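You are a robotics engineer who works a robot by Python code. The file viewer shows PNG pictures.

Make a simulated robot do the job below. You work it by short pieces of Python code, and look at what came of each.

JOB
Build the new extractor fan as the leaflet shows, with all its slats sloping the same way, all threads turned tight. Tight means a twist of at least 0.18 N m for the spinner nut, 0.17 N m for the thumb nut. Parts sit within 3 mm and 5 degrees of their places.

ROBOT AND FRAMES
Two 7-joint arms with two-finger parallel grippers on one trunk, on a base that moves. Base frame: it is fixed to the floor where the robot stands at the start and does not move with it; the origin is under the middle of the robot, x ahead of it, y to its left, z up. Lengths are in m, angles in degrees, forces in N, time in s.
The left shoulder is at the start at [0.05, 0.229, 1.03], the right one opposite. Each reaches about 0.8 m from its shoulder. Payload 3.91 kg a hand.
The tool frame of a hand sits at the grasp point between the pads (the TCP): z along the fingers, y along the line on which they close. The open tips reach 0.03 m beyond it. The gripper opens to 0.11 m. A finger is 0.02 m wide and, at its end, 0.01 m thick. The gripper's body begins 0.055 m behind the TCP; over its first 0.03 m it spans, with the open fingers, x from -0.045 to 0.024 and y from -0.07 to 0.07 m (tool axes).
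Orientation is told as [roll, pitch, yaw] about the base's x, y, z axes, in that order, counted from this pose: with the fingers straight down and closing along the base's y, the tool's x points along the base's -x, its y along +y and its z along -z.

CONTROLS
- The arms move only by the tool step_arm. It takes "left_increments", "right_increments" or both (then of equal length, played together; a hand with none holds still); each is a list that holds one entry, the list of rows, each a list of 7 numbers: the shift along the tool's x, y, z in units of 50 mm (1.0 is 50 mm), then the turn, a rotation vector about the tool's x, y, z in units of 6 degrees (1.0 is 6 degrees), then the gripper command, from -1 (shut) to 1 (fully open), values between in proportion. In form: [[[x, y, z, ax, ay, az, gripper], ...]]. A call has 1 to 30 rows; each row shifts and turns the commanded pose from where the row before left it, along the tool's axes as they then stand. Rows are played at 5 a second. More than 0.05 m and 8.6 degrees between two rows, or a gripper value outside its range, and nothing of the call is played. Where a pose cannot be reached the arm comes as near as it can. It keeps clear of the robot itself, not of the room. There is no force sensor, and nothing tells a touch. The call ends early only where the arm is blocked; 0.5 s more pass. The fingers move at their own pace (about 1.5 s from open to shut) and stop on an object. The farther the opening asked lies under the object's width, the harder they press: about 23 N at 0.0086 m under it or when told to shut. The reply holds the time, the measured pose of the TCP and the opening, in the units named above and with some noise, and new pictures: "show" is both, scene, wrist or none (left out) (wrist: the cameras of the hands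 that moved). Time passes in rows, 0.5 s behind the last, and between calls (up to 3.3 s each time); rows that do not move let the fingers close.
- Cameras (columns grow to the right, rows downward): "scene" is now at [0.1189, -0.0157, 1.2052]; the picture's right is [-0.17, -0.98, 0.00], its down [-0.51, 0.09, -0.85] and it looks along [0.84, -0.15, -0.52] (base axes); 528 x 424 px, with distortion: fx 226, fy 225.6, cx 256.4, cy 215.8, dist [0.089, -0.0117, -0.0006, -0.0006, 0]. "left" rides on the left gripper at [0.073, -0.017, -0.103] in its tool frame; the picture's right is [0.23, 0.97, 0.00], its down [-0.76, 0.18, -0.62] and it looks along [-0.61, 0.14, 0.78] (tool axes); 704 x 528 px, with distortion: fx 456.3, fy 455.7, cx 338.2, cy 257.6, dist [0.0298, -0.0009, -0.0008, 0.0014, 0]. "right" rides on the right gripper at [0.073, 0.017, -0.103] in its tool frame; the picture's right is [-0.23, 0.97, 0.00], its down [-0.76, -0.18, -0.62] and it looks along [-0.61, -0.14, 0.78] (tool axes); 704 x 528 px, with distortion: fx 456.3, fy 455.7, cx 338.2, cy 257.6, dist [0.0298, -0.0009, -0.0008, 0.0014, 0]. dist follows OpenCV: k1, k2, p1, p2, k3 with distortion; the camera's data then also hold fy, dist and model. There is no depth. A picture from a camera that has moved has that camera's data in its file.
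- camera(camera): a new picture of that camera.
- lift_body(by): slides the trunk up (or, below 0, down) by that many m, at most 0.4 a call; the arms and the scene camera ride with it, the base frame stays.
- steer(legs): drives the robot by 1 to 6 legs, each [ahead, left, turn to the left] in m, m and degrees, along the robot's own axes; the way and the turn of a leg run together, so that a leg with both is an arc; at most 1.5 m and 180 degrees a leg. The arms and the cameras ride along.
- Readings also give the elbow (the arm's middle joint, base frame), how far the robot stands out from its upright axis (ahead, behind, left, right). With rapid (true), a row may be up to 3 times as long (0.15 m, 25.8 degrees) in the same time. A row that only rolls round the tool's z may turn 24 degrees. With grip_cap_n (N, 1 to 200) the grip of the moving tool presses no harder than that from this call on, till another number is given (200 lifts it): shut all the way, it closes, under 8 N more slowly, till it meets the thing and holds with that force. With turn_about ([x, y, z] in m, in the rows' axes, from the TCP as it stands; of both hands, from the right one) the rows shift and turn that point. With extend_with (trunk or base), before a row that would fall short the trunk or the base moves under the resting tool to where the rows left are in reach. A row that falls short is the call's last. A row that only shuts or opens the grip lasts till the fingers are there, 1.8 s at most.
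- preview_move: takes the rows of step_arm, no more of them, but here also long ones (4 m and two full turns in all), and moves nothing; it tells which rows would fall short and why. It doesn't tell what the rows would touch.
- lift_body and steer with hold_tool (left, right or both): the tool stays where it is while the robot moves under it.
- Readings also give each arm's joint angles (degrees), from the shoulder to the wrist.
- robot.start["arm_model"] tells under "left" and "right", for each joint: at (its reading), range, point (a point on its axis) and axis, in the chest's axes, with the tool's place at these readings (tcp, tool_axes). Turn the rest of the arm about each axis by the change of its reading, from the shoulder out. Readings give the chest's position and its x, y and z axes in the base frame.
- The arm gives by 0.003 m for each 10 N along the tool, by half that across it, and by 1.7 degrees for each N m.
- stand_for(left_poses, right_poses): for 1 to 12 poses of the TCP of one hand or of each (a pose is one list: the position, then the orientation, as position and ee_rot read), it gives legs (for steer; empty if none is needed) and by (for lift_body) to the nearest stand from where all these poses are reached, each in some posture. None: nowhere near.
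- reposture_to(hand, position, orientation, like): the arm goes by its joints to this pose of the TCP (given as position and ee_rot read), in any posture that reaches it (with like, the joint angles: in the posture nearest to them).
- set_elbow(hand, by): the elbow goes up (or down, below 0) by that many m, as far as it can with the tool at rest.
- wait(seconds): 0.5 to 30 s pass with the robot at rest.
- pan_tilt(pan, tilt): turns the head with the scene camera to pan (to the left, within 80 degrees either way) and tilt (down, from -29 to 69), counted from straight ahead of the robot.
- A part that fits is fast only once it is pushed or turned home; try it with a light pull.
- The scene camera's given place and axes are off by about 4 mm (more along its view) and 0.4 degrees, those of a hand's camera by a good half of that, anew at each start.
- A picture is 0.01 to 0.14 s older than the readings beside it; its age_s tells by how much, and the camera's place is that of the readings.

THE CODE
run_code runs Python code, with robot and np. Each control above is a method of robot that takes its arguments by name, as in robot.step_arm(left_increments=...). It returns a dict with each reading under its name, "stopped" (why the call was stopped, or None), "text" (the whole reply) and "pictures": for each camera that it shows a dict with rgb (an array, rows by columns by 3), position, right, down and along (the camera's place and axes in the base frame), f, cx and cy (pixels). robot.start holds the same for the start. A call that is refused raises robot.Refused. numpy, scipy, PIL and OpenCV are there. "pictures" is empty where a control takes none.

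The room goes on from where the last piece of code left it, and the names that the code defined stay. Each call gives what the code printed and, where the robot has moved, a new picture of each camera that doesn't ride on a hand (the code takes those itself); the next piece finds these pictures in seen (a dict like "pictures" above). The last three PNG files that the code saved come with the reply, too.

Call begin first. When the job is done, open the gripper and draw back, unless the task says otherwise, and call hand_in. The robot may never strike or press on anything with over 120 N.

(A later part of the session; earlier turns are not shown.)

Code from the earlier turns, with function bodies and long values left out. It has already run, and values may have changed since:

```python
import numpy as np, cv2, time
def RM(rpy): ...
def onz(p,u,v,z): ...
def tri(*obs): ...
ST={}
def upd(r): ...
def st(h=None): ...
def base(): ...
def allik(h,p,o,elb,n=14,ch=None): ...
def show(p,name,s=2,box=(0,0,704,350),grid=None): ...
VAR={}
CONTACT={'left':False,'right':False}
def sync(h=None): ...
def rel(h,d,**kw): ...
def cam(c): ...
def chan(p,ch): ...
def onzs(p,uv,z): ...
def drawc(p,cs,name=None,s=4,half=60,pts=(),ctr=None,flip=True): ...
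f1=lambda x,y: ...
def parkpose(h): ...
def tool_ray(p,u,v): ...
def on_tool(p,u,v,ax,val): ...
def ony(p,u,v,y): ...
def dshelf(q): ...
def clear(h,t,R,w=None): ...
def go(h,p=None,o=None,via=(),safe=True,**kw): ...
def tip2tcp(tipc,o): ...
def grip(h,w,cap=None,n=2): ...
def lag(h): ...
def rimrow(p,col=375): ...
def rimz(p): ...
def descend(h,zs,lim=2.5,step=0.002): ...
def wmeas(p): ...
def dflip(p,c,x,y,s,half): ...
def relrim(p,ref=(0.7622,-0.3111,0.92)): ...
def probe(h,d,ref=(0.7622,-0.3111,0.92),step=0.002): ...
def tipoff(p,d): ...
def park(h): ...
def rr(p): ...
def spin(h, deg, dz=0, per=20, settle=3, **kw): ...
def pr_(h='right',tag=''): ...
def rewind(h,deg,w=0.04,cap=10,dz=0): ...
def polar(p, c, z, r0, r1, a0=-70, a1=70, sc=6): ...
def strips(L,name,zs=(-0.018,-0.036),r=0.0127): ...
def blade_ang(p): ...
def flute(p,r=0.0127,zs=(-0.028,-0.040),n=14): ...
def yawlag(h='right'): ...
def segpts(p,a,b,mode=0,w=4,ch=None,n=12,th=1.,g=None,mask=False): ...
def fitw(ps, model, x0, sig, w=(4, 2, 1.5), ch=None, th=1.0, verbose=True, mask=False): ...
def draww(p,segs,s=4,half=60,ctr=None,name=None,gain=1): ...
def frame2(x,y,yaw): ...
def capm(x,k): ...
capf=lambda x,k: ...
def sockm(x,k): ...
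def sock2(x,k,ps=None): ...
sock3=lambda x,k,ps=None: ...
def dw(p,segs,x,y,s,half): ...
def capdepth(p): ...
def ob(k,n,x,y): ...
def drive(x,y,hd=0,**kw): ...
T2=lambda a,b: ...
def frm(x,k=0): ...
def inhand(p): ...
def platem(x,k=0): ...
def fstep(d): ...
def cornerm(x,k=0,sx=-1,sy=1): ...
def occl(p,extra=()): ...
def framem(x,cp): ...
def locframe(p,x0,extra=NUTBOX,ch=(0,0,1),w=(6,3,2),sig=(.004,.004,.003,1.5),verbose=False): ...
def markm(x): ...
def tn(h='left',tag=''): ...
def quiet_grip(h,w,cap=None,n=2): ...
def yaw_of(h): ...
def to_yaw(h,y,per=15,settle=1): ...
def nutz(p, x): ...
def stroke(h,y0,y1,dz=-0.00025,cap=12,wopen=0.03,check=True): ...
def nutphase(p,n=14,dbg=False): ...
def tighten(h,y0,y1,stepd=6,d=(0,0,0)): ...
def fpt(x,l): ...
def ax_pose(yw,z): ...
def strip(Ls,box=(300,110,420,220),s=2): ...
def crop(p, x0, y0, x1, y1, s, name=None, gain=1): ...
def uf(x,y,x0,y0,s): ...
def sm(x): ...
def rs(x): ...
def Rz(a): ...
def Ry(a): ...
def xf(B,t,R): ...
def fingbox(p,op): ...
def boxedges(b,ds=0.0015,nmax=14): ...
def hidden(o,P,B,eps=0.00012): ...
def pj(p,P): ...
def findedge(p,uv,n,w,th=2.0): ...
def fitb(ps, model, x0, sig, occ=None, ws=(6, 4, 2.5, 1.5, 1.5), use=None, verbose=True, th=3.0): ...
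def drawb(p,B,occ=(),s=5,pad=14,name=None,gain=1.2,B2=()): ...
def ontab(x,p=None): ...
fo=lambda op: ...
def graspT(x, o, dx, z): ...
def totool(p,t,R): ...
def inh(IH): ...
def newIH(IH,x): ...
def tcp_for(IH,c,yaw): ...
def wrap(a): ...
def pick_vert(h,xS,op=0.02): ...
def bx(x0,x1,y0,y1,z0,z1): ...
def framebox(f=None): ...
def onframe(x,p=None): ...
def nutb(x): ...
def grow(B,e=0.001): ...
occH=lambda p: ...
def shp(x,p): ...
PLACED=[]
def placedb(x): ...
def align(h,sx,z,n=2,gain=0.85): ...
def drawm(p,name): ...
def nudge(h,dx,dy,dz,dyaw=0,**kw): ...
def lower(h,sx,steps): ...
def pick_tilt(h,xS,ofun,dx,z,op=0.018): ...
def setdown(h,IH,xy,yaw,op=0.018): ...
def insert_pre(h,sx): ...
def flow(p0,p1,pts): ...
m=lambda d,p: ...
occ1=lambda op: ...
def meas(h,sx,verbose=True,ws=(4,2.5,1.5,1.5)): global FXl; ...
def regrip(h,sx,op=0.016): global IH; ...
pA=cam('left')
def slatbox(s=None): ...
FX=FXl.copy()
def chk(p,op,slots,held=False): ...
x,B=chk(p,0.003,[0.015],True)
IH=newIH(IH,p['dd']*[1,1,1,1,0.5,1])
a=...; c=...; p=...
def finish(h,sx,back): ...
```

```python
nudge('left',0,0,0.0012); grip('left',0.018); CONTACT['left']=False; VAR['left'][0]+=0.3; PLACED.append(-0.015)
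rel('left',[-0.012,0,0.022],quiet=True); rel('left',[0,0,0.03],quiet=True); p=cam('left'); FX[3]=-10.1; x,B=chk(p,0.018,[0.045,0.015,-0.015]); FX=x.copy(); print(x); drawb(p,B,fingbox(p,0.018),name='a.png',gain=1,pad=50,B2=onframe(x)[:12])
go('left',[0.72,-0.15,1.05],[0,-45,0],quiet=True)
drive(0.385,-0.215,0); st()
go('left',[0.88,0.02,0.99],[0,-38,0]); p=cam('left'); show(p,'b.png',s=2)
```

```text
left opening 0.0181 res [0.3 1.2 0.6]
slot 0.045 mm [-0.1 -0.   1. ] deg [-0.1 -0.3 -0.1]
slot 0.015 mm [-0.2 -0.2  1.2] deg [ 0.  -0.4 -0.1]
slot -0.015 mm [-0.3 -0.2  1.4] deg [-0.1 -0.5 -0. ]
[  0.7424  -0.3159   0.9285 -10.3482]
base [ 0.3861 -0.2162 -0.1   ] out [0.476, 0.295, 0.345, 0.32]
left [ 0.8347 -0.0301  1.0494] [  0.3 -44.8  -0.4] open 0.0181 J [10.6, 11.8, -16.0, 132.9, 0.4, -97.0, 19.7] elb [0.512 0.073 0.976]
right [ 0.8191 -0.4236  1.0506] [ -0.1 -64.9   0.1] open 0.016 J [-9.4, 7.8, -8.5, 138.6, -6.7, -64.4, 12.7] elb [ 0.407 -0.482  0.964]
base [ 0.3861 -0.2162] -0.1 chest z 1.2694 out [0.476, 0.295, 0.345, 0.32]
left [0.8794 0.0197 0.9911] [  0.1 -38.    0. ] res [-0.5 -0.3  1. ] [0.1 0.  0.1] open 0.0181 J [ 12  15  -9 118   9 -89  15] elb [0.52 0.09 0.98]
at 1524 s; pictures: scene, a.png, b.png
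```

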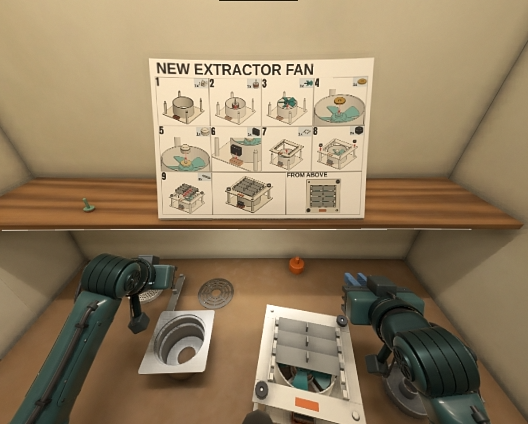

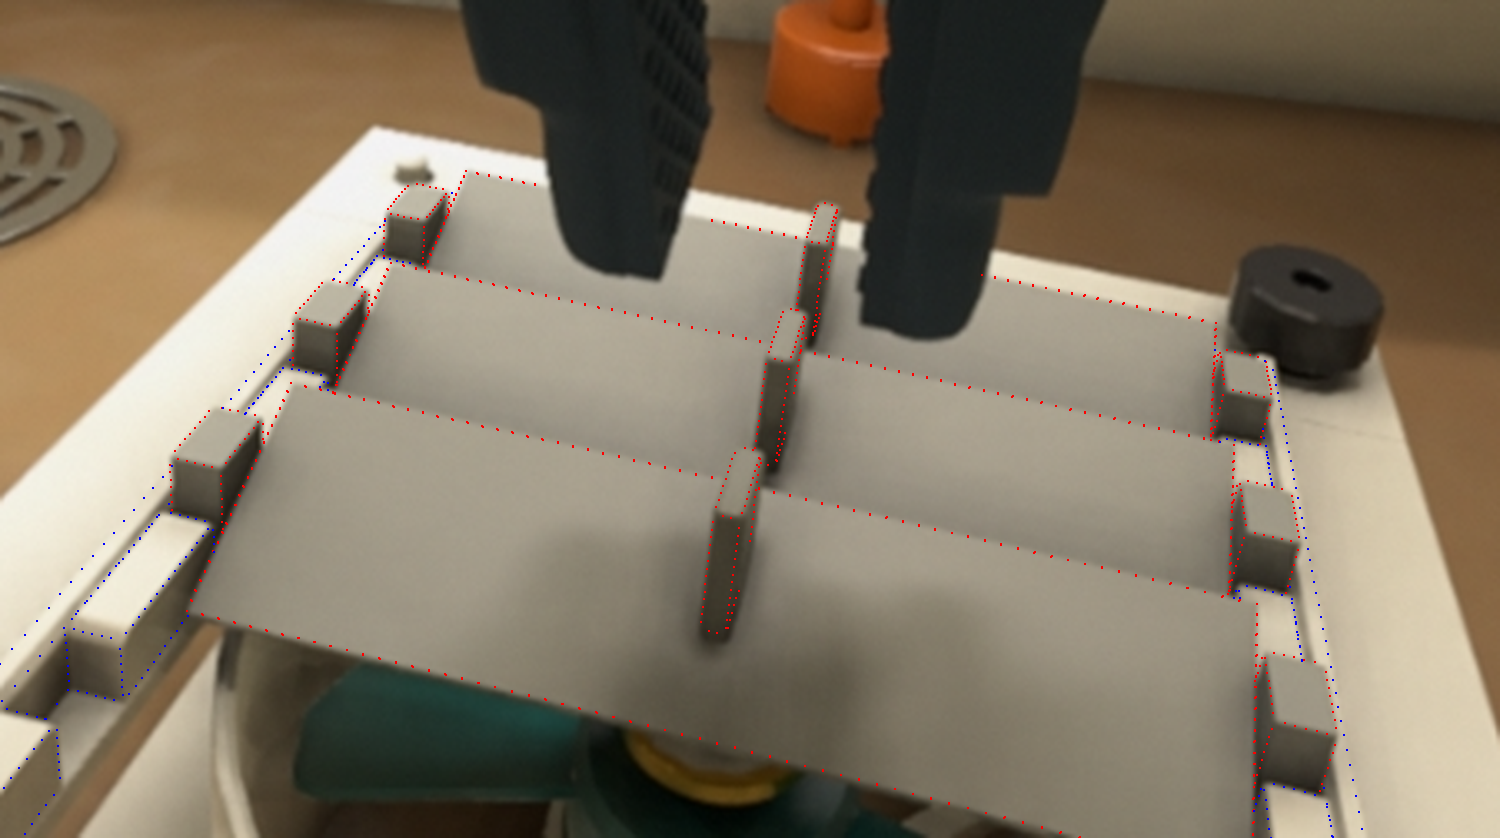

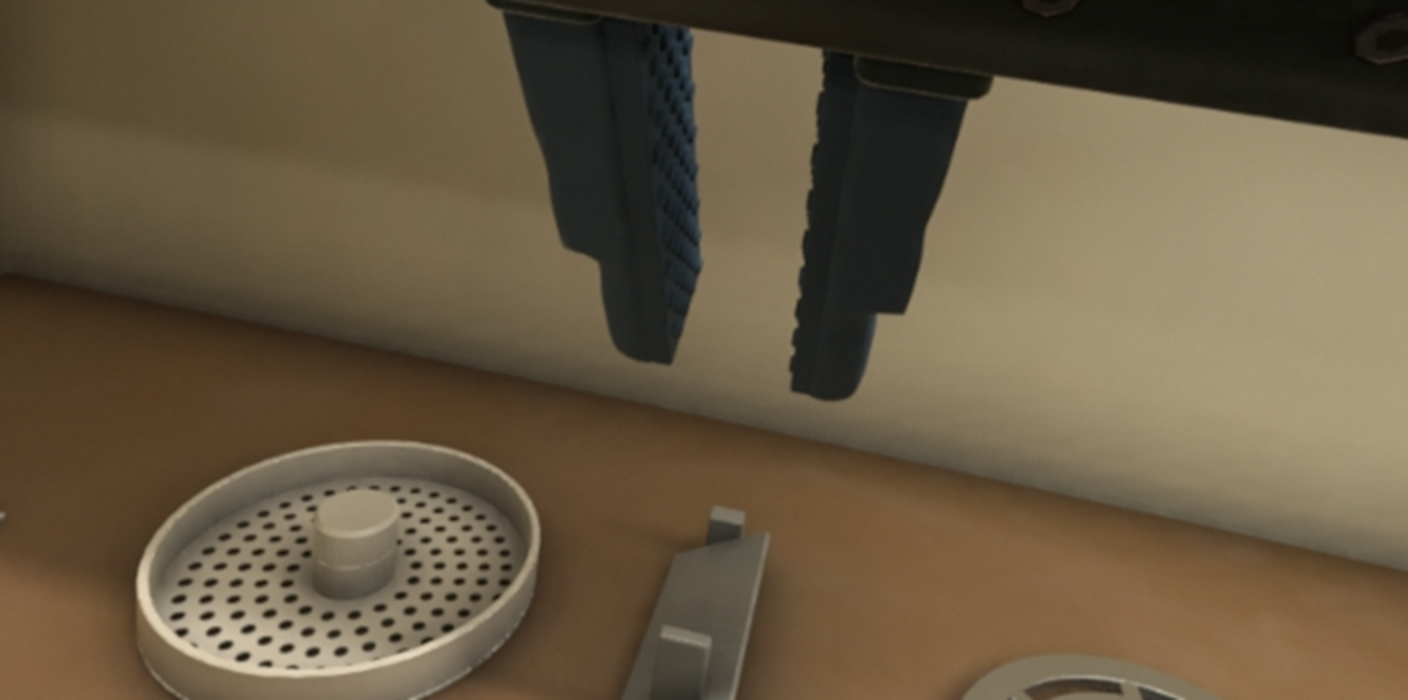

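```python
a=onz(p,*uf(685,634,0,178,2),0.8775); b=onz(p,*uf(728,513,0,178,2),0.8668); print(a,b)
yw=np.degrees(np.arctan2(*(b-a)[1::-1]))-90; THIN=False
xA=fitb([p,pA],ontab,[a[0],a[1],0.8508,yw],[.004,.004,.0004,3],fo(0.018),ws=(8,5,3,1.5,1.5)); drawb(p,ontab(xA),fingbox(p,.018),name='a.png',gain=1.3); THIN=True
print('strainer knob',tri((p,*uf(357,512,0,178,2)),(pA,*uf(-5,495,0,178,2))), onz(p,*uf(357,512,0,178,2),0.875), onz(p,*uf(354,585,0,178,2),0.853))
OA=[0,-32,xA[3]]; G=graspT(xA,OA,0.0025,0.0145); print(G, G-0.19*RM(OA)[:,2], G+RM(OA)@np.array([0.108,-0.017,-0.091]), clear('left',G,RM(OA)))
allik('left',G,OA,None)
```

```text
[0.9339 0.0263 0.8775] [0.9989 0.0267 0.8668]
fitb [  0.9331   0.0262   0.8512 -89.3852] n 243 mad 0.64
strainer knob (array([0.9583, 0.122 , 0.8706]), [0.7, 0.7]) [0.9515 0.1183 0.875 ] [0.9516 0.1181 0.853 ]
[0.933  0.0396 0.8911] [0.9319 0.1402 1.0522] [0.9145 0.1792 0.911 ] {'shelf': np.float64(0.0437630484447125), 'wall': np.float64(0.07493287377670699), 'table': np.float64(0.011367177758541791)}
Traceback (most recent call last):
  File "code195", line 6, in <module>
    allik('left',G,OA,None)
    ~~~~~^^^^^^^^^^^^^^^^^^
TypeError: unsupported operand type(s) for -: 'float' and 'NoneType'
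at 1524 s; pictures: a.png
```

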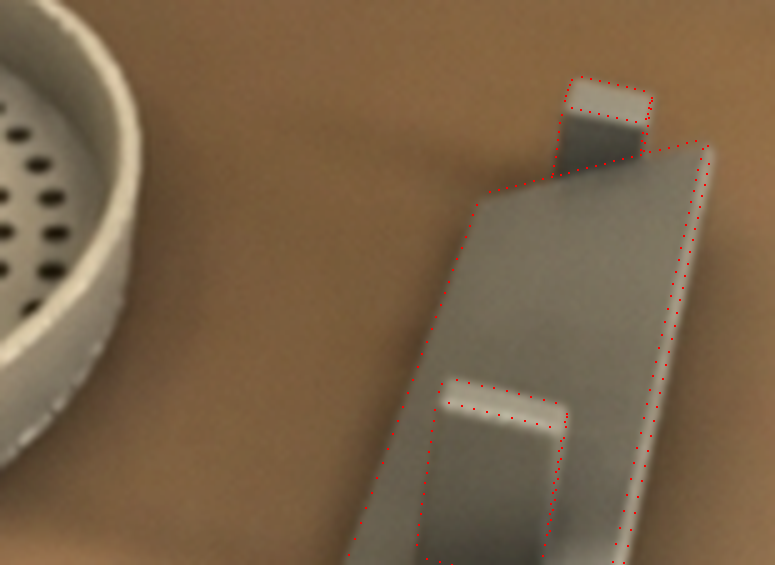

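```python
go('left',[0.89,0.09,0.925],[0,-35,-45],via=[([0.88,0.09,0.97],[0,-36,-20])])
go('left',[0.932,0.06,0.915],[0,-32,-89.4]); p=cam('left'); xA=fitb([p],ontab,xA,[.003,.003,.0004,2],fo(0.018),ws=(6,4,2,1.5)); drawb(p,ontab(xA),fingbox(p,.018),name='a.png',gain=1.3); st()
```

```text
left [0.8905 0.0903 0.9252] [  0.  -35.1 -44.9] res [0.9 0.5 0.4] [-0.1 -0.1  0.1] open 0.0181 J [ 14  32  -3  93  56 -77 -40] elb [0.52 0.19 1.02]
left [0.932  0.0598 0.9148] [  0.1 -32.1 -89.5] res [ 0.1 -0.4 -0.3] [-0.2 -0.1 -0.1] open 0.0181 J [ 40  28 -20  59  67 -92 -87] elb [0.63 0.16 1.07]
fitb [  0.9339   0.0267   0.8513 -89.7218] n 277 mad 0.36
left [0.9321 0.0594 0.9145] [  0.2 -32.3 -89.7] open 0.0181 J [40.1, 28.4, -20.2, 59.3, 66.6, -92.4, -86.6] elb [0.627 0.157 1.072]
right [ 0.8192 -0.4235  1.0505] [ -0.  -64.9   0.1] open 0.016 J [-9.4, 7.8, -8.6, 138.6, -6.7, -64.4, 12.7] elb [ 0.407 -0.485  0.966]
base [ 0.3861 -0.2162] -0.1 chest z 1.2694 out [0.6, 0.295, 0.437, 0.32]
at 1531 s; pictures: scene, a.png
```

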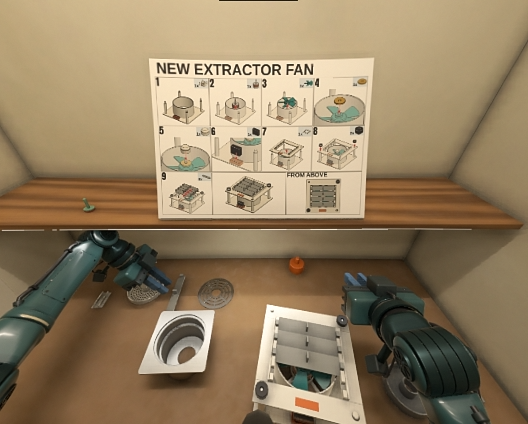

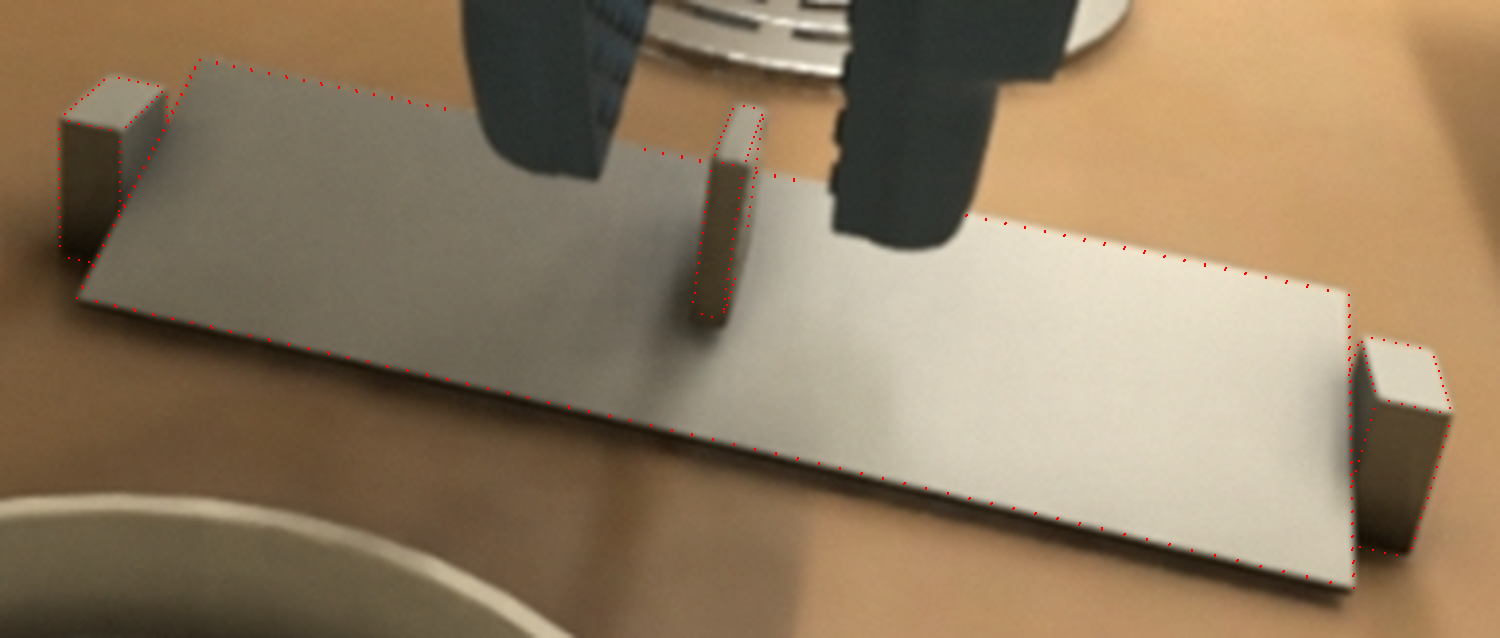

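```python
IH=pick_tilt('left',xA,lambda x:[0,-30,wrap(x[3])],0.0025,0.0145)
o_=lambda y:[0,-30,y]
go('left',[0.933,0.039,0.921],o_(-89.5),quiet=True)
go('left',[0.90,0.03,0.957],o_(-10),via=[([0.925,0.04,0.925],o_(-60)),([0.91,0.04,0.936],o_(-35))])
go('left',[0.85,0.0,1.045],o_(0),via=[([0.88,0.02,1.0],o_(-5))])
p=cam('left'); d=fitb([p],inh(IH),np.zeros(6),[.001,.001,.001,1,.5,1],fo(0.003)); show(p,'b.png',s=2)
```

```text
fitb [  0.9341   0.0268   0.8519 -89.7731] n 269 mad 0.42
left [0.934  0.0393 0.8923] [ -0.  -30.  -89.7] res [-0.6 -0.2 -0.9] [0.1 0.1 0.1] open 0.0181 J [ 40  26 -23  58  64 -90 -86] elb [0.63 0.14 1.07]
fitb [  0.9332   0.0268   0.8521 -89.7481] n 256 mad 0.4
slat in tool before [ 0.0094 -0.0005  0.0408]
left opening 0.0029 res [-0.5 -0.2 -0.9]
fitb [  0.9332   0.0263   0.852  -89.7567] n 224 mad 0.3
fitb [-0.0001 -0.      0.     -0.0231 -0.7681 -0.0639] n 225 mad 0.25
IH [ 0.0091 -0.0001  0.0409] 0.0029
left [0.9    0.0301 0.9575] [  0. -30. -10.] res [0.1 0.3 1.5] [ 0.   0.2 -0. ] open 0.0029 J [ 18  21 -11 106  23 -88   7] elb [0.54 0.12 1.  ]
left [0.8503 0.0001 1.0449] [  0. -30.  -0.] res [ 0.7  0.2 -0.1] [ 0.   0.2 -0.2] open 0.0029 J [  22   18  -13  124   16 -110   22] elb [0.56 0.1  1.  ]
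fitb [-0.0001 -0.0001 -0.     -0.0511 -0.0745 -0.2002] n 222 mad 0.24
at 1541 s; pictures: scene, a.png, b.png
```

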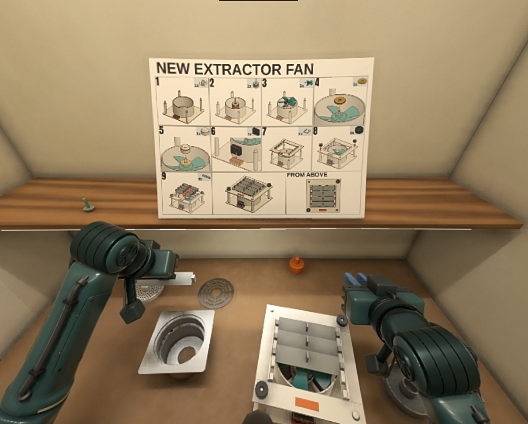

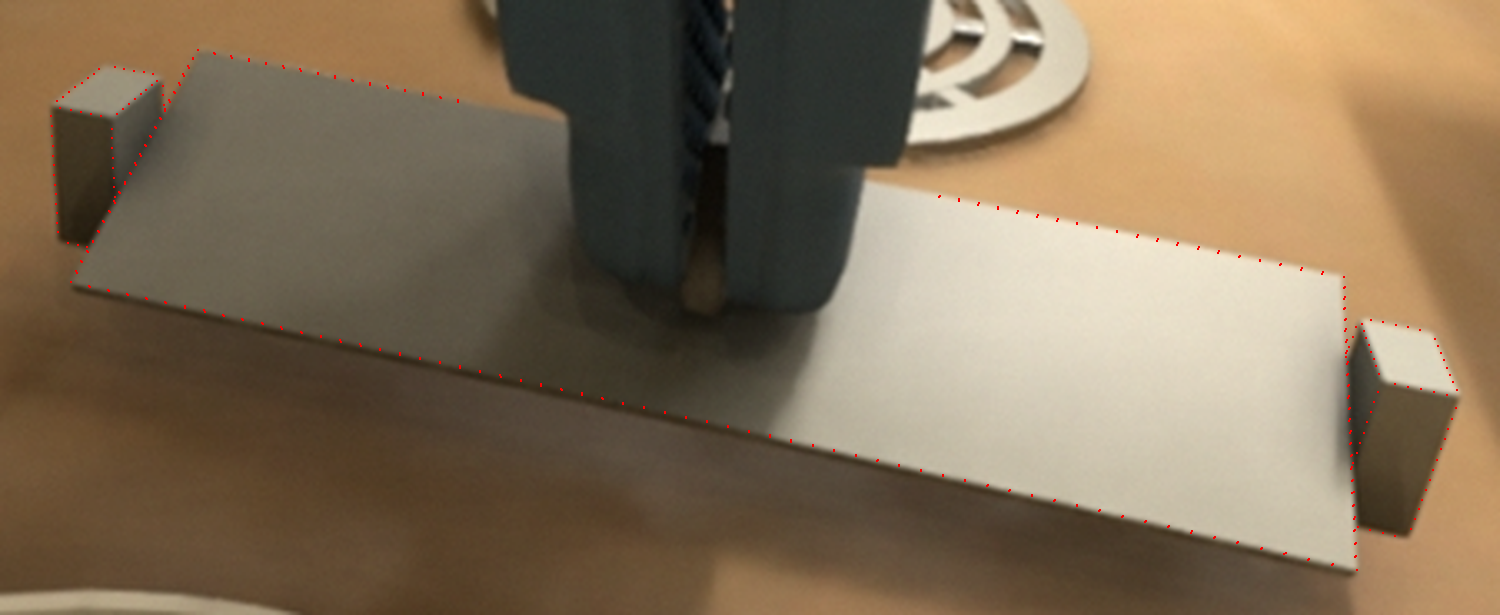

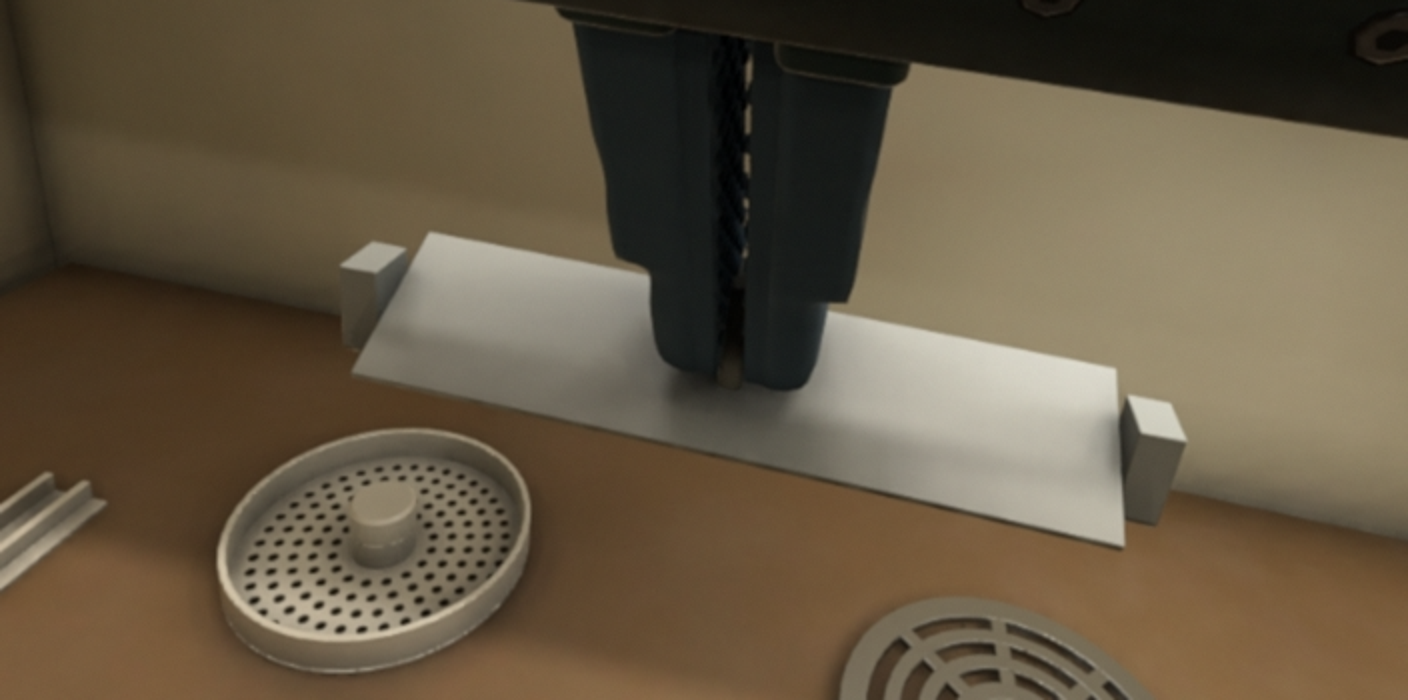

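```python
IH=(IH[0],RM([0,-30,0]).T); d=fitb([p],inh(IH),np.zeros(6),[.001,.001,.001,1,.2,1],fo(0.003)); IH=newIH(IH,d); print(IH[0])
go('left',[0.845,-0.06,1.05],[0,-32,0],quiet=True)
drive(0.245,-0.335,0); st()
t,o=tcp_for(IH,fpt(FX,[-0.047,0,0.05]),FX[3]); go('left',t,o)
p,c,a,e=meas('left',-0.045,ws=(8,5,3,1.5,1.5)); FX=FXl.copy(); drawb(p,inh(IH)(p['dd'],p)+placedb(FX+[0,0,0.001,0]),fingbox(p,0.003),name='a.png',gain=1,pad=70,B2=onframe(FX))
```

```text
fitb [-0.0003 -0.0001 -0.0001  0.126  -0.0295 -0.2514] n 222 mad 0.25
[ 0.0094 -0.0002  0.0408]
base [ 0.2474 -0.3302  0.2   ] out [0.482, 0.295, 0.346, 0.32]
left [ 0.7016 -0.1768  1.0501] [  0.2 -32.1   0.1] open 0.0029 J [23.6, 11.9, -22.9, 124.3, 8.1, -111.6, 27.5] elb [ 0.431 -0.046  0.999]
right [ 0.6797 -0.5396  1.0508] [ -0.1 -64.9   0.3] open 0.016 J [-9.3, 7.8, -8.5, 138.6, -6.7, -64.5, 12.6] elb [ 0.267 -0.602  0.963]
base [ 0.2474 -0.3302] 0.2 chest z 1.2705 out [0.482, 0.295, 0.346, 0.32]
left [ 0.6855 -0.3046  1.0185] [ -0.2 -30.  -10. ] res [ 1.2  0.4 -0.1] [-0.1 -0.1 -0. ] open 0.0029 J [  25    1  -38  115    2 -108   30] elb [ 0.44 -0.11  0.99]
cmd z 1.0188 slat-slot mm [ 1.14  0.02 49.94] deg [-0.12 -0.54 -0.14] | lag [0.7 0.2 0.1] [-0.1 -0.1 -0. ] | slip [-0.   0.1  0. ] [-0.  -0.4 -0. ] | frame [  0.7413  -0.3148   0.9289 -10.3098]
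at 1547 s; pictures: scene, a.png
```

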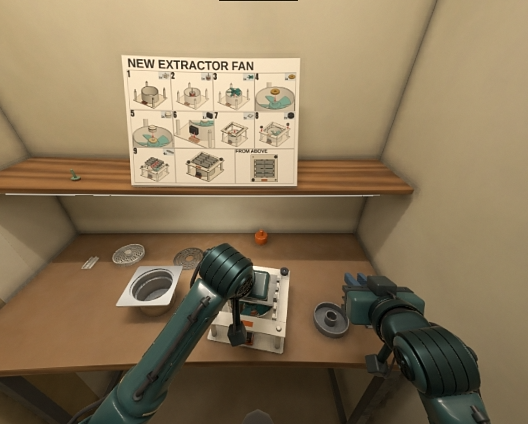

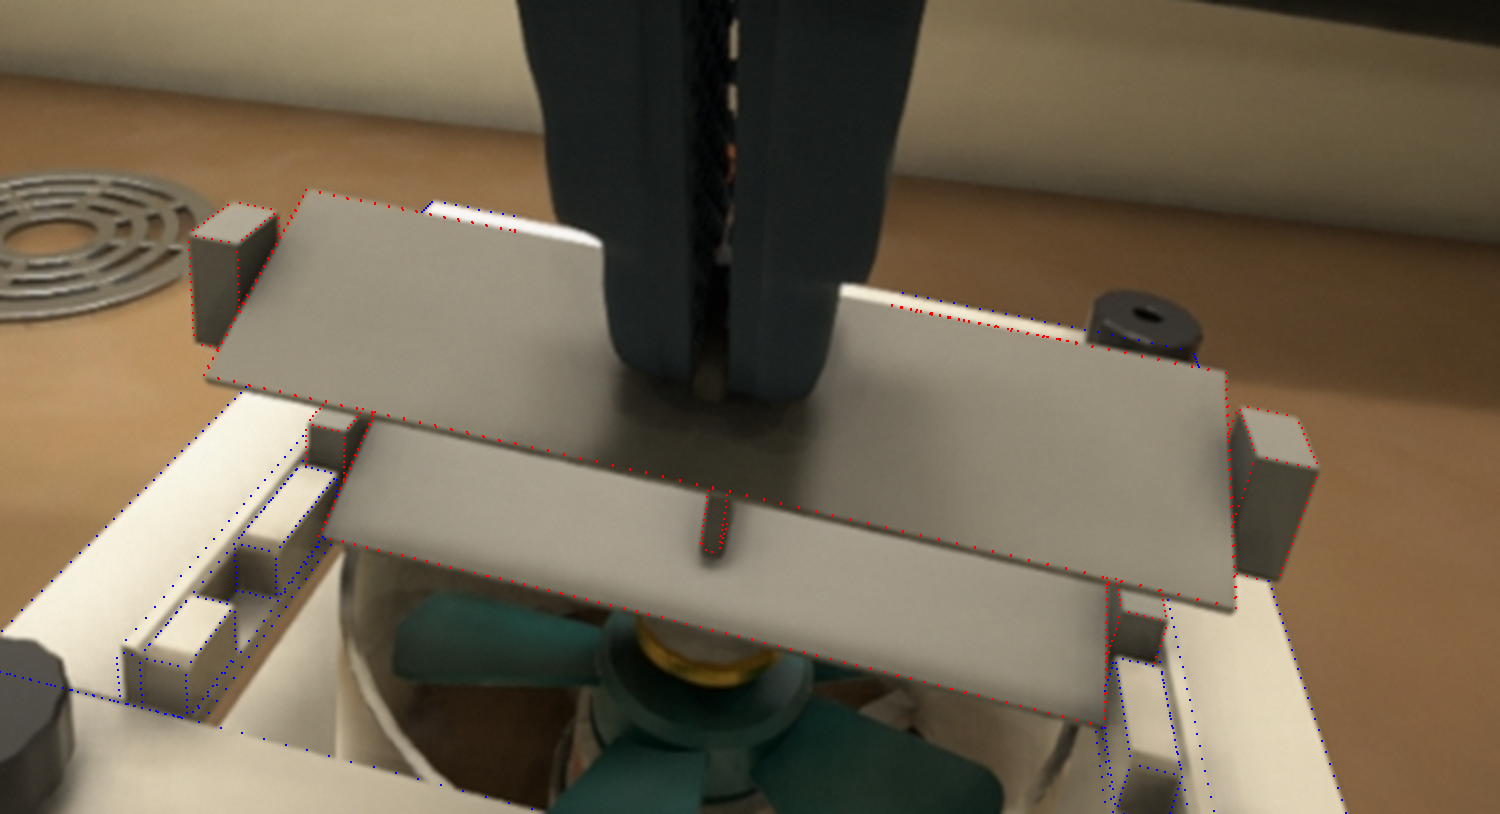

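```python
p,c,a,e=insert_pre('left',-0.045)
if abs(c[0])<0.0008 and abs(c[1])<0.0009 and abs(a[2])<0.45:
    CONTACT['left']=True; p,c,a,e=lower('left',-0.045,[0.002,0.002,0.002,0.002,0.002,0.0015,0.001,0.001])
drawm(p,'a.png')
```

```text
cmd z 1.0188 slat-slot mm [ 1.38 -0.01 49.95] deg [-0.12 -0.55  0.02] | lag [0.7 0.2 0.1] [-0.1 -0.1 -0. ] | slip [0.  0.1 0. ] [-0.  -0.4 -0. ] | frame [  0.7411  -0.3148   0.9289 -10.4708]
cmd z 0.9929 slat-slot mm [-1.13  0.53 24.87] deg [-0.13 -0.63 -0.39] | lag [ 0.5 -0.2  0. ] [-0.1 -0.  -0. ] | slip [-0.  0.  0.] [ 0.  -0.5 -0. ] | frame [  0.7426  -0.3157   0.928  -10.0491]
cmd z 0.9929 slat-slot mm [-1.12  0.54 24.87] deg [-0.13 -0.62 -0.4 ] | lag [ 0.5 -0.2  0. ] [-0.1 -0.  -0. ] | slip [-0.  0.  0.] [-0.  -0.5 -0. ] | frame [  0.7426  -0.3157   0.928  -10.0555]
cmd z 0.9804 slat-slot mm [-0.27  0.02 11.44] deg [-0.11 -0.42 -0.11] | lag [ 0.   0.2 -0.2] [-0.2 -0.  -0.2] | slip [-0.   0.1 -0. ] [-0.  -0.3 -0. ] | frame [  0.7423  -0.3156   0.9289 -10.2973]
cmd z 0.9784 slat-slot mm [-0.53 -0.24 10.33] deg [-0.17 -0.19 -0.06] | lag [-0.7 -0.2  0.1] [-0.2 -0.  -0.2] | slip [ 0.  0. -0.] [-0.  -0.1 -0. ] | frame [  0.7418  -0.3157   0.9281 -10.3845]
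cmd z 0.9764 slat-slot mm [-0.32 -0.29  8.65] deg [ 0.07 -0.22  0.08] | lag [-0.3 -0.8  0.5] [ 0.2  0.1 -0.2] | slip [-0.  0. -0.] [-0.1 -0.2  0. ] | frame [  0.742   -0.3161   0.9282 -10.4716]
cmd z 0.9744 slat-slot mm [-0.25 -0.19  6.5 ] deg [ 0.14 -0.31  0.05] | lag [ 0.3 -0.6  0.2] [ 0.3  0.1 -0.2] | slip [-0.   0.1 -0. ] [-0.2 -0.3  0. ] | frame [  0.7426  -0.3158   0.9281 -10.4285]
cmd z 0.9724 slat-slot mm [-0.18 -0.15  4.43] deg [ 0.2  -0.45  0.04] | lag [ 0.2 -0.4  0. ] [ 0.3  0.1 -0.2] | slip [-0.   0.1  0. ] [-0.1 -0.5  0. ] | frame [  0.7424  -0.3157   0.928  -10.4661]
cmd z 0.9704 slat-slot mm [-0.04  0.25  2.05] deg [ 0.21 -0.5   0.01] | lag [-0.1  0.1  0.3] [ 0.3  0.1 -0.2] | slip [-0.1  0.1  0. ] [-0.1 -0.5 -0. ] | frame [  0.7419  -0.3156   0.9286 -10.4258]
cmd z 0.9689 slat-slot mm [-0.54  0.02  1.47] deg [ 0.03 -0.5  -0.37] | lag [-0.4 -0.4  0.1] [ 0.2  0.1 -0.2] | slip [-0.1  0.1  0. ] [-0.2 -0.5 -0. ] | frame [  0.7421  -0.3157   0.9276 -10.1114]
cmd z 0.9679 slat-slot mm [-0.61  0.09  1.56] deg [ 0.05 -0.5  -0.38] | lag [-0.5 -0.4  1.1] [ 0.2  0.1 -0.2] | slip [-0.1  0.1  0. ] [-0.1 -0.5 -0. ] | frame [  0.7422  -0.3158   0.9274 -10.096 ]
cmd z 0.9669 slat-slot mm [-0.17 -0.22  1.24] deg [ 0.1  -0.71 -0.29] | lag [-0.5 -0.4  2.1] [ 0.3 -0.2 -0.2] | slip [-0.1  0.1  0. ] [-0.1 -0.5 -0.1] | frame [  0.7419  -0.3155   0.9278 -10.1622]
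at 1558 s; pictures: scene, a.png
```

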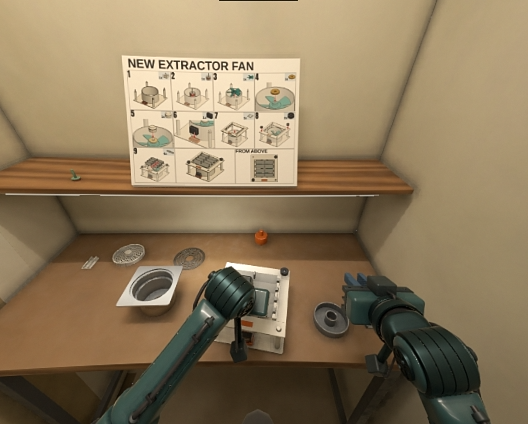

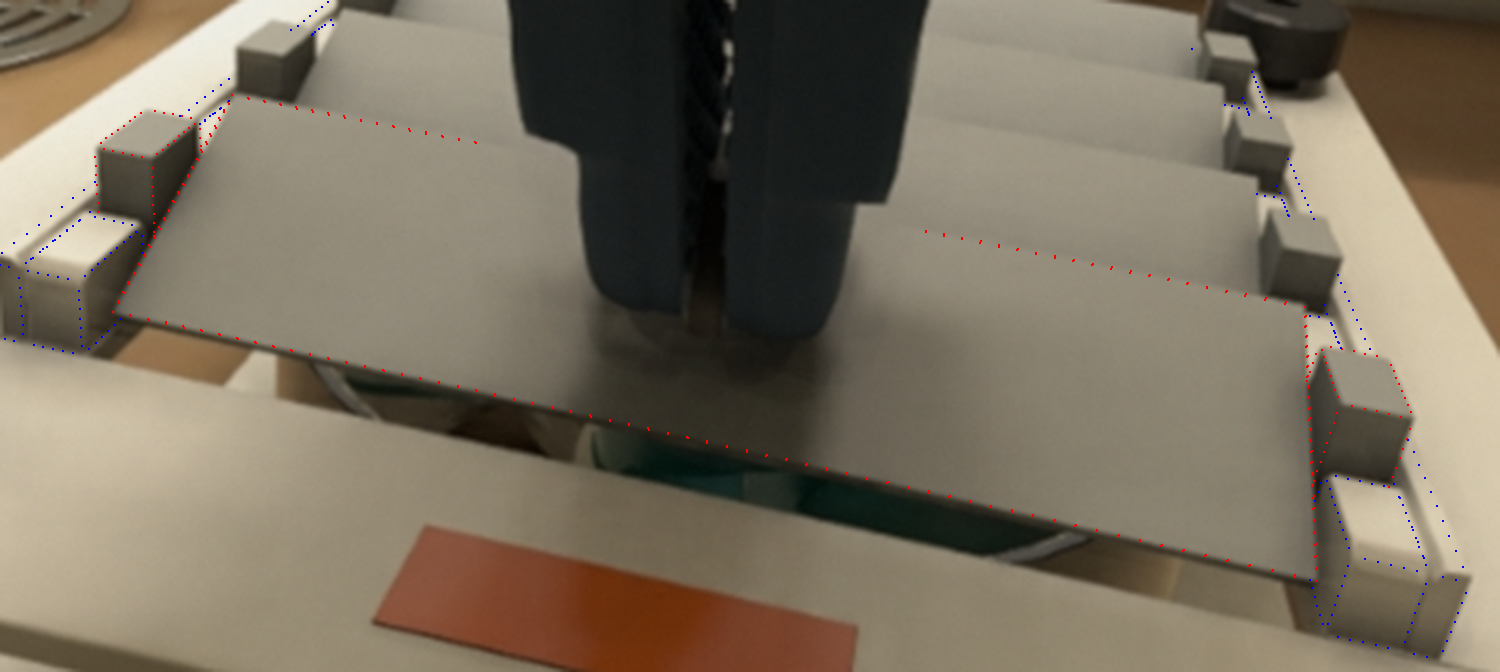

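```python
finish('left',-0.045,-0.015)
```

```text
cmd z 0.9644 slat-slot mm [-0.43  0.14  1.5 ] deg [ 0.02 -0.86 -0.39] | lag [-0.7 -0.3  4.6] [ 0.1 -0.3 -0.3] | slip [-0.1  0.1  0. ] [-0.  -0.4 -0. ] | frame [  0.742   -0.3157   0.9276 -10.0539]
cmd z 0.969 slat-slot mm [-0.33  0.24  1.45] deg [ 0.04 -0.67 -0.41] | lag [-0.4  0.5  0.1] [ 0.1 -0.2 -0.3] | slip [-0.1  0.1  0. ] [-0.1 -0.3 -0. ] | frame [  0.7421  -0.3151   0.9277 -10.0867]
cmd z 0.9702 slat-slot mm [-0.35  0.2   1.47] deg [ 0.06 -0.73 -0.37] | lag [-1.2 -0.2 -1.3] [ 0.2 -0.3 -0.2] | slip [-0.1  0.1  0.1] [-0.2 -0.4 -0.1] | frame [  0.7414  -0.3157   0.9275 -10.1284]
flow [[-0.5, 1.0], [-0.2, 0.2], [-0.6, 0.6]]
cmd z 0.9677 slat-slot mm [-0.37  0.22  1.53] deg [ 0.11 -0.61 -0.38] | lag [-0.2  0.4  1.9] [ 0.2 -0.1 -0.2] | slip [-0.1  0.1  0. ] [-0.1 -0.5 -0.1] | frame [  0.7423  -0.3151   0.9281 -10.0991]
at 1562 s; pictures: scene
```

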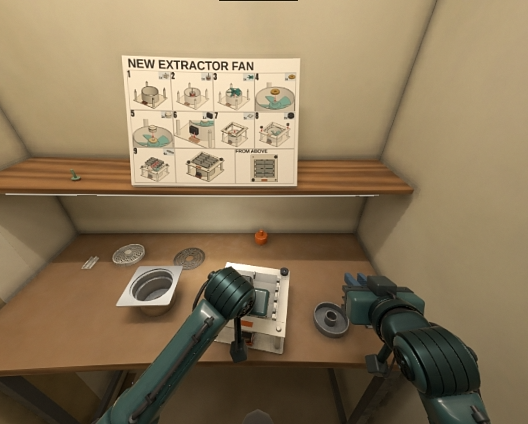

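```python
nudge('left',0,0,0.0013); grip('left',0.02); CONTACT['left']=False; VAR['left'][0]+=0.3; PLACED.append(-0.045)
rel('left',[-0.012,0,0.022],quiet=True); rel('left',[0,0,0.035],quiet=True); grip('left',0.11,n=3)
go('left',[0.70,-0.308,1.04],[0,-20,-10],quiet=True); p=cam('left'); x,B=chk(p,0.11,[0.045,0.015,-0.015,-0.045]); FX=x.copy(); print(x); show(p,'a.png',s=2,box=(0,0,704,400))
go('left',[0.70,-0.308,1.07],[0,0,-10]); p=cam('left'); x,B=chk(p,0.11,[0.045,0.015,-0.015,-0.045]); show(p,'b.png',s=2,box=(0,0,704,400))
```

```text
left opening 0.02 res [-0.2  0.4 -1.1]
left opening 0.1103 res [-0.1 -0.7 -0. ]
slot 0.045 mm [-0.2 -0.1  1.1] deg [-0.  -0.4 -0.2]
slot 0.015 mm [-0.3 -0.1  1.2] deg [ 0.  -0.4 -0.2]
slot -0.015 mm [-0.3 -0.1  1.5] deg [-0.1 -0.5 -0.1]
slot -0.045 mm [-0.3 -0.2  1.5] deg [-0.2 -0.  -0. ]
[  0.7422  -0.3153   0.9282 -10.3544]
left [ 0.6999 -0.308   1.0702] [  0.1   0.1 -10. ] res [-0.3 -0.   0.7] [0.3 0.2 0.1] open 0.1103 J [  63   11  -57   92   62 -116   57] elb [ 0.58 -0.06  1.14]
slot 0.045 mm [ 0.5 -0.1  1.5] deg [-0.1 -0.3 -0.2]
slot 0.015 mm [ 0.5 -0.1  1.6] deg [-0.1 -0.3 -0.2]
slot -0.015 mm [ 0.7 -0.   1.6] deg [-0.2 -0.2 -0. ]
slot -0.045 mm [0.  0.1 1.1] deg [-0.1  0.5 -0.1]
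at 1571 s; pictures: scene, a.png, b.png
```

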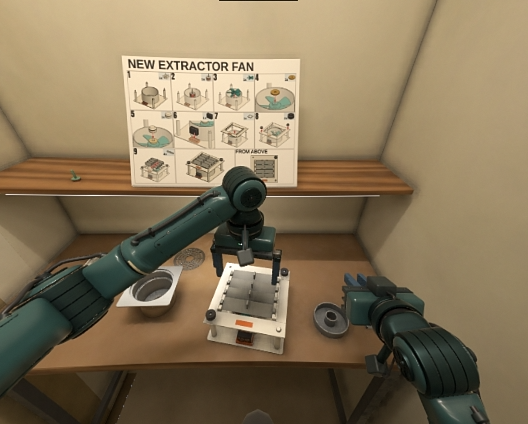

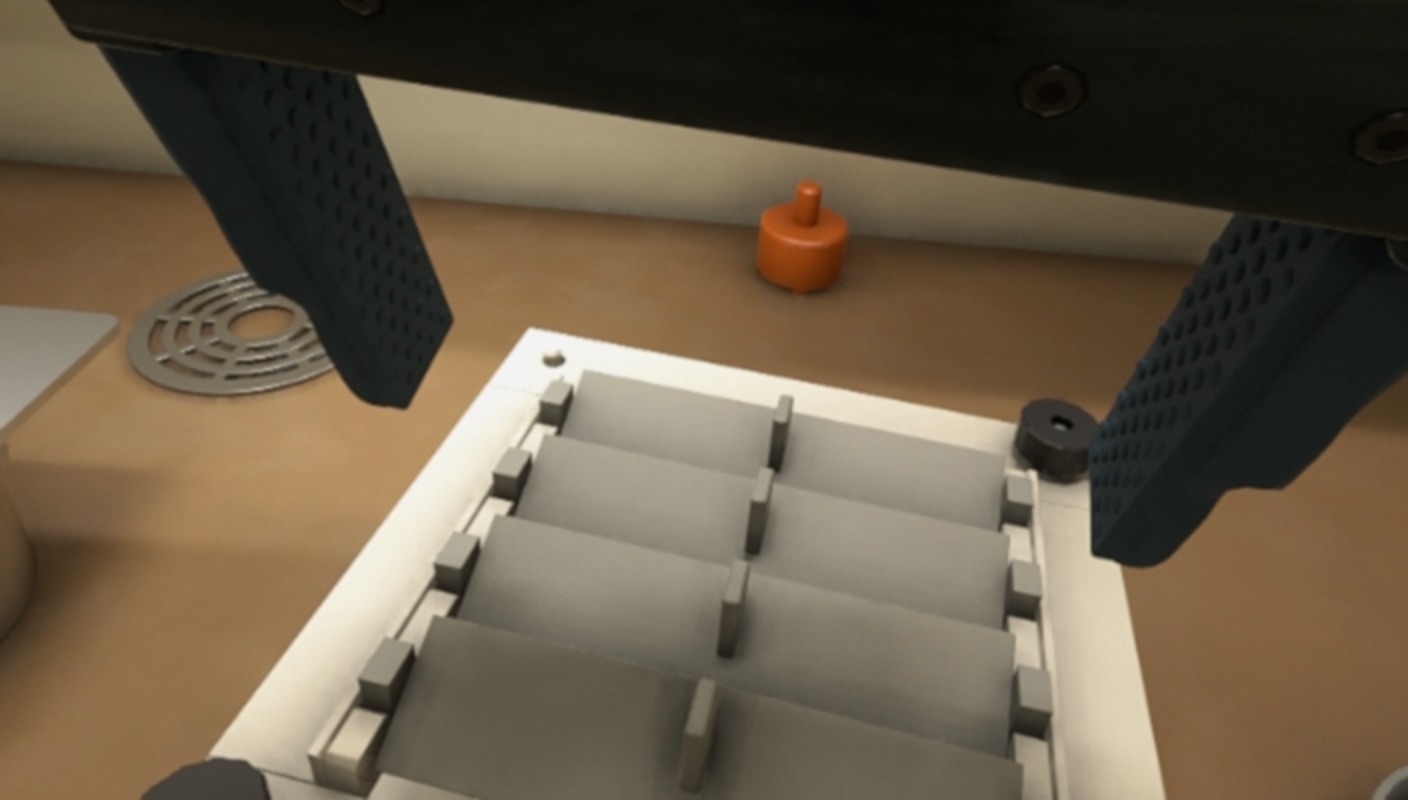

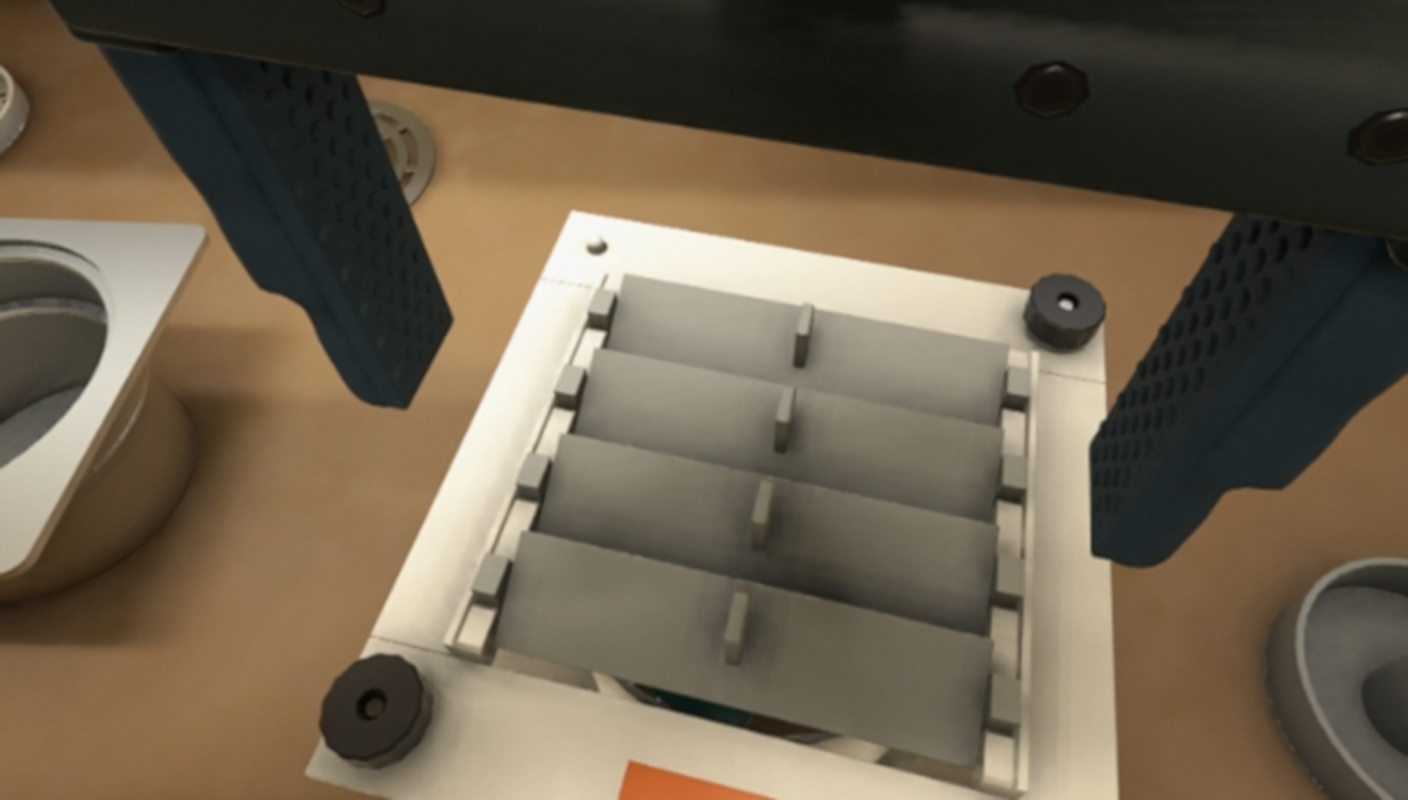

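```python
go('left',[0.67,-0.14,1.07],[0,-35,0],quiet=True); park('left')
grip('right',0.11,n=3)
go('right',[0.645,-0.45,1.035],[0,-22,35]); p=cam('right'); show(p,'a.png',s=2,box=(0,0,704,400))
go('right',[0.635,-0.455,0.985],[0,-55,40]); p=cam('right'); show(p,'b.png',s=2,box=(0,0,704,400))
```

```text
left [ 0.6782 -0.1207  1.0502] [  0. -65.   0.] open 0.1103 J [-10.5, 2.7, -5.4, 138.6, -5.1, -63.3, 6.3] elb [ 0.258 -0.091  0.962]
[0.465, 0.295, 0.295, 0.32]
right opening 0.1099 res [ 0.6  0.  -0.1]
right [ 0.6453 -0.4505  1.0353] [ -0.1 -21.9  35.1] res [ 0.3 -0.5  0.2] [-0.1  0.1  0. ] open 0.1099 J [  24   18  -26  128   33 -115   11] elb [ 0.44 -0.65  1.01]
STOPPED: stopped in row 1 (right hand): the arm was blocked; the commanded pose is now the measured one
t: 1586.2
left_position: [0.6345, -0.2676, 1.0499]
left_ee_rot: [0.1, -65.0, -12.8]
left_opening: 0.1103
left_joint angles: [-10.5, 2.9, -5.5, 138.7, -5.2, -63.4, 6.5]
left_elbow: [0.2319, -0.1445, 0.9613]
right_position: [0.5267, -0.582, 1.0277]
right_ee_rot: [0.0, -27.8, 23.2]
right_opening: 0.1099
right_joint angles: [20.4, 22.4, -27.0, 130.8, 33.3, -105.7, 11.1]
right_elbow: [0.2553, -0.7448, 1.0026]
right joints allow a turn about the tool's z of: [180.0, -220.0]
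trunk travel left (down, up): [-0.49, 0.013]
robot x, y, heading: [0.1653, -0.3792, -12.7]
stands out: [0.464, 0.295, 0.295, 0.
right [ 0.6426 -0.4508  1.0277] [ -0.  -27.8  36. ] res [0. 0. 0.] [0. 0. 0.] open 0.1099 J [  20   22  -27  131   33 -106   11] elb [ 0.41 -0.67  1.  ]
Traceback (most recent call last):
  File "code202", line 4, in <module>
    go('right',[0.635,-0.455,0.985],[0,-55,40]); p=cam('right'); show(p,'b.png',s=2,box=(0,0,704,400))
    ~~^^^^^^^^^^^^^^^^^^^^^^^^^^^^^^^^^^^^^^^^^
RuntimeError: move stopped
at 1586 s; pictures: scene, a.png
```

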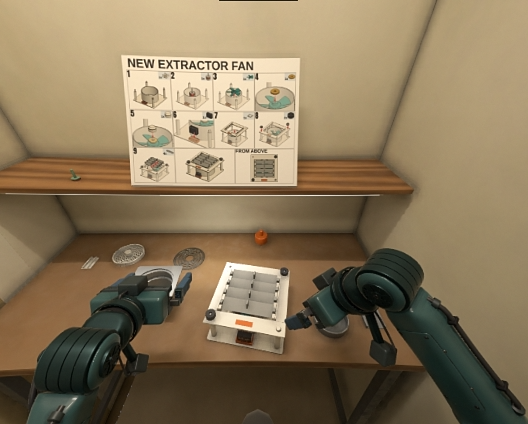

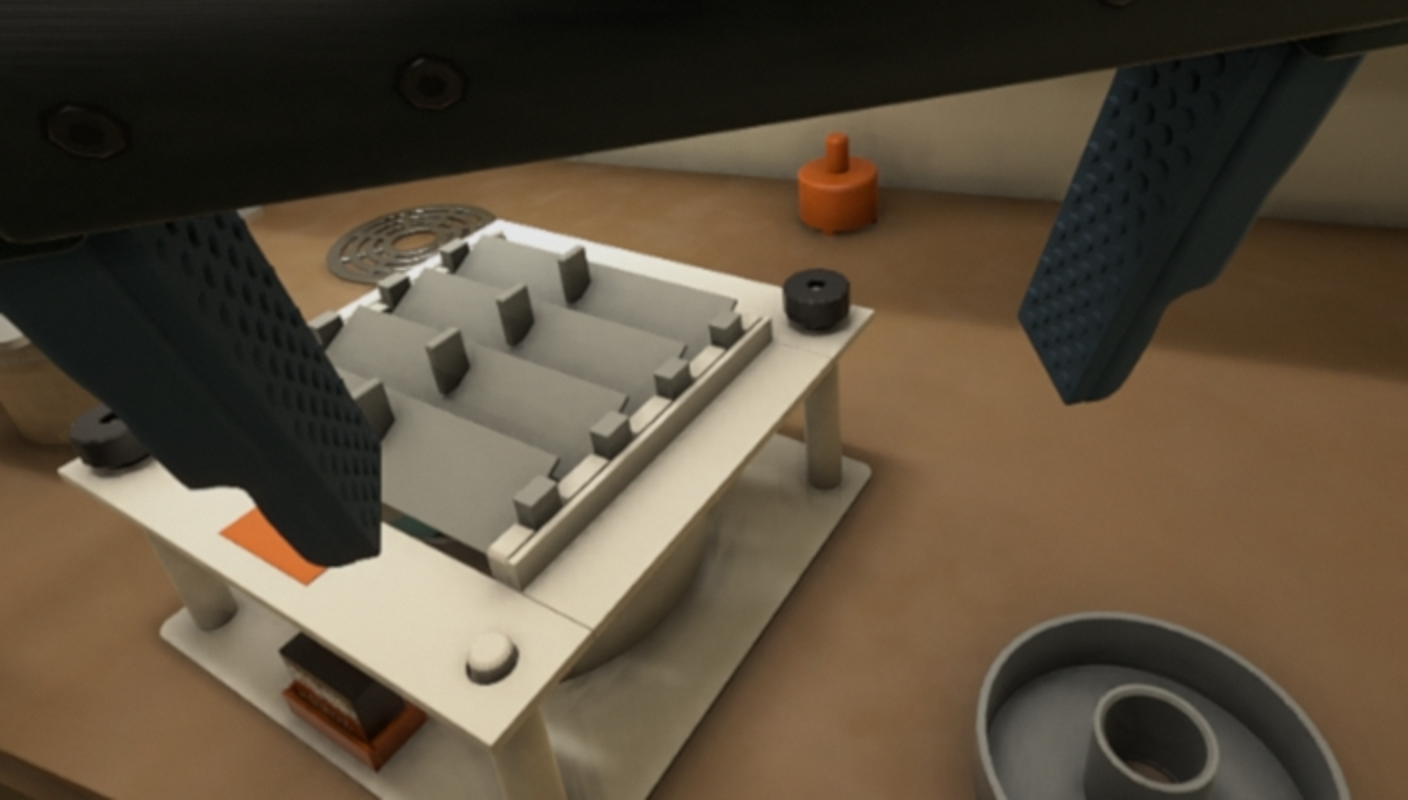

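```python
print(ST['stands out'], base())
drive(0.24,-0.22,0); st()
upd(robot.set_elbow(hand='right',by=-0.15)); sync('right'); st('right'); print(ST['stands out'])
```

```text
[0.464, 0.295, 0.295, 0.406] [ 0.2452 -0.3332  0.1   ]
base [ 0.2406 -0.2211  0.1   ] out [0.464, 0.295, 0.295, 0.405]
left [ 0.6734 -0.0053  1.0485] [ -0.  -65.    0.1] open 0.1103 J [-10.5, 2.9, -5.5, 138.7, -5.2, -63.4, 6.5] elb [0.254 0.027 0.962]
right [ 0.6386 -0.3345  1.027 ] [ -0.2 -27.7  36.1] open 0.1099 J [20.4, 22.3, -27.1, 130.6, 33.3, -105.6, 11.0] elb [ 0.408 -0.557  1.005]
base [ 0.2406 -0.2211] 0.1 chest z 1.2689 out [0.464, 0.295, 0.295, 0.405]
right [ 0.6386 -0.3344  1.0272] [  0.  -27.9  36.1] open 0.1099 J [14.7, 9.2, -18.3, 130.6, 22.7, -112.4, -2.7] elb [ 0.388 -0.491  0.977]
[0.464, 0.295, 0.295, 0.33]
at 1590 s; pictures: scene
```

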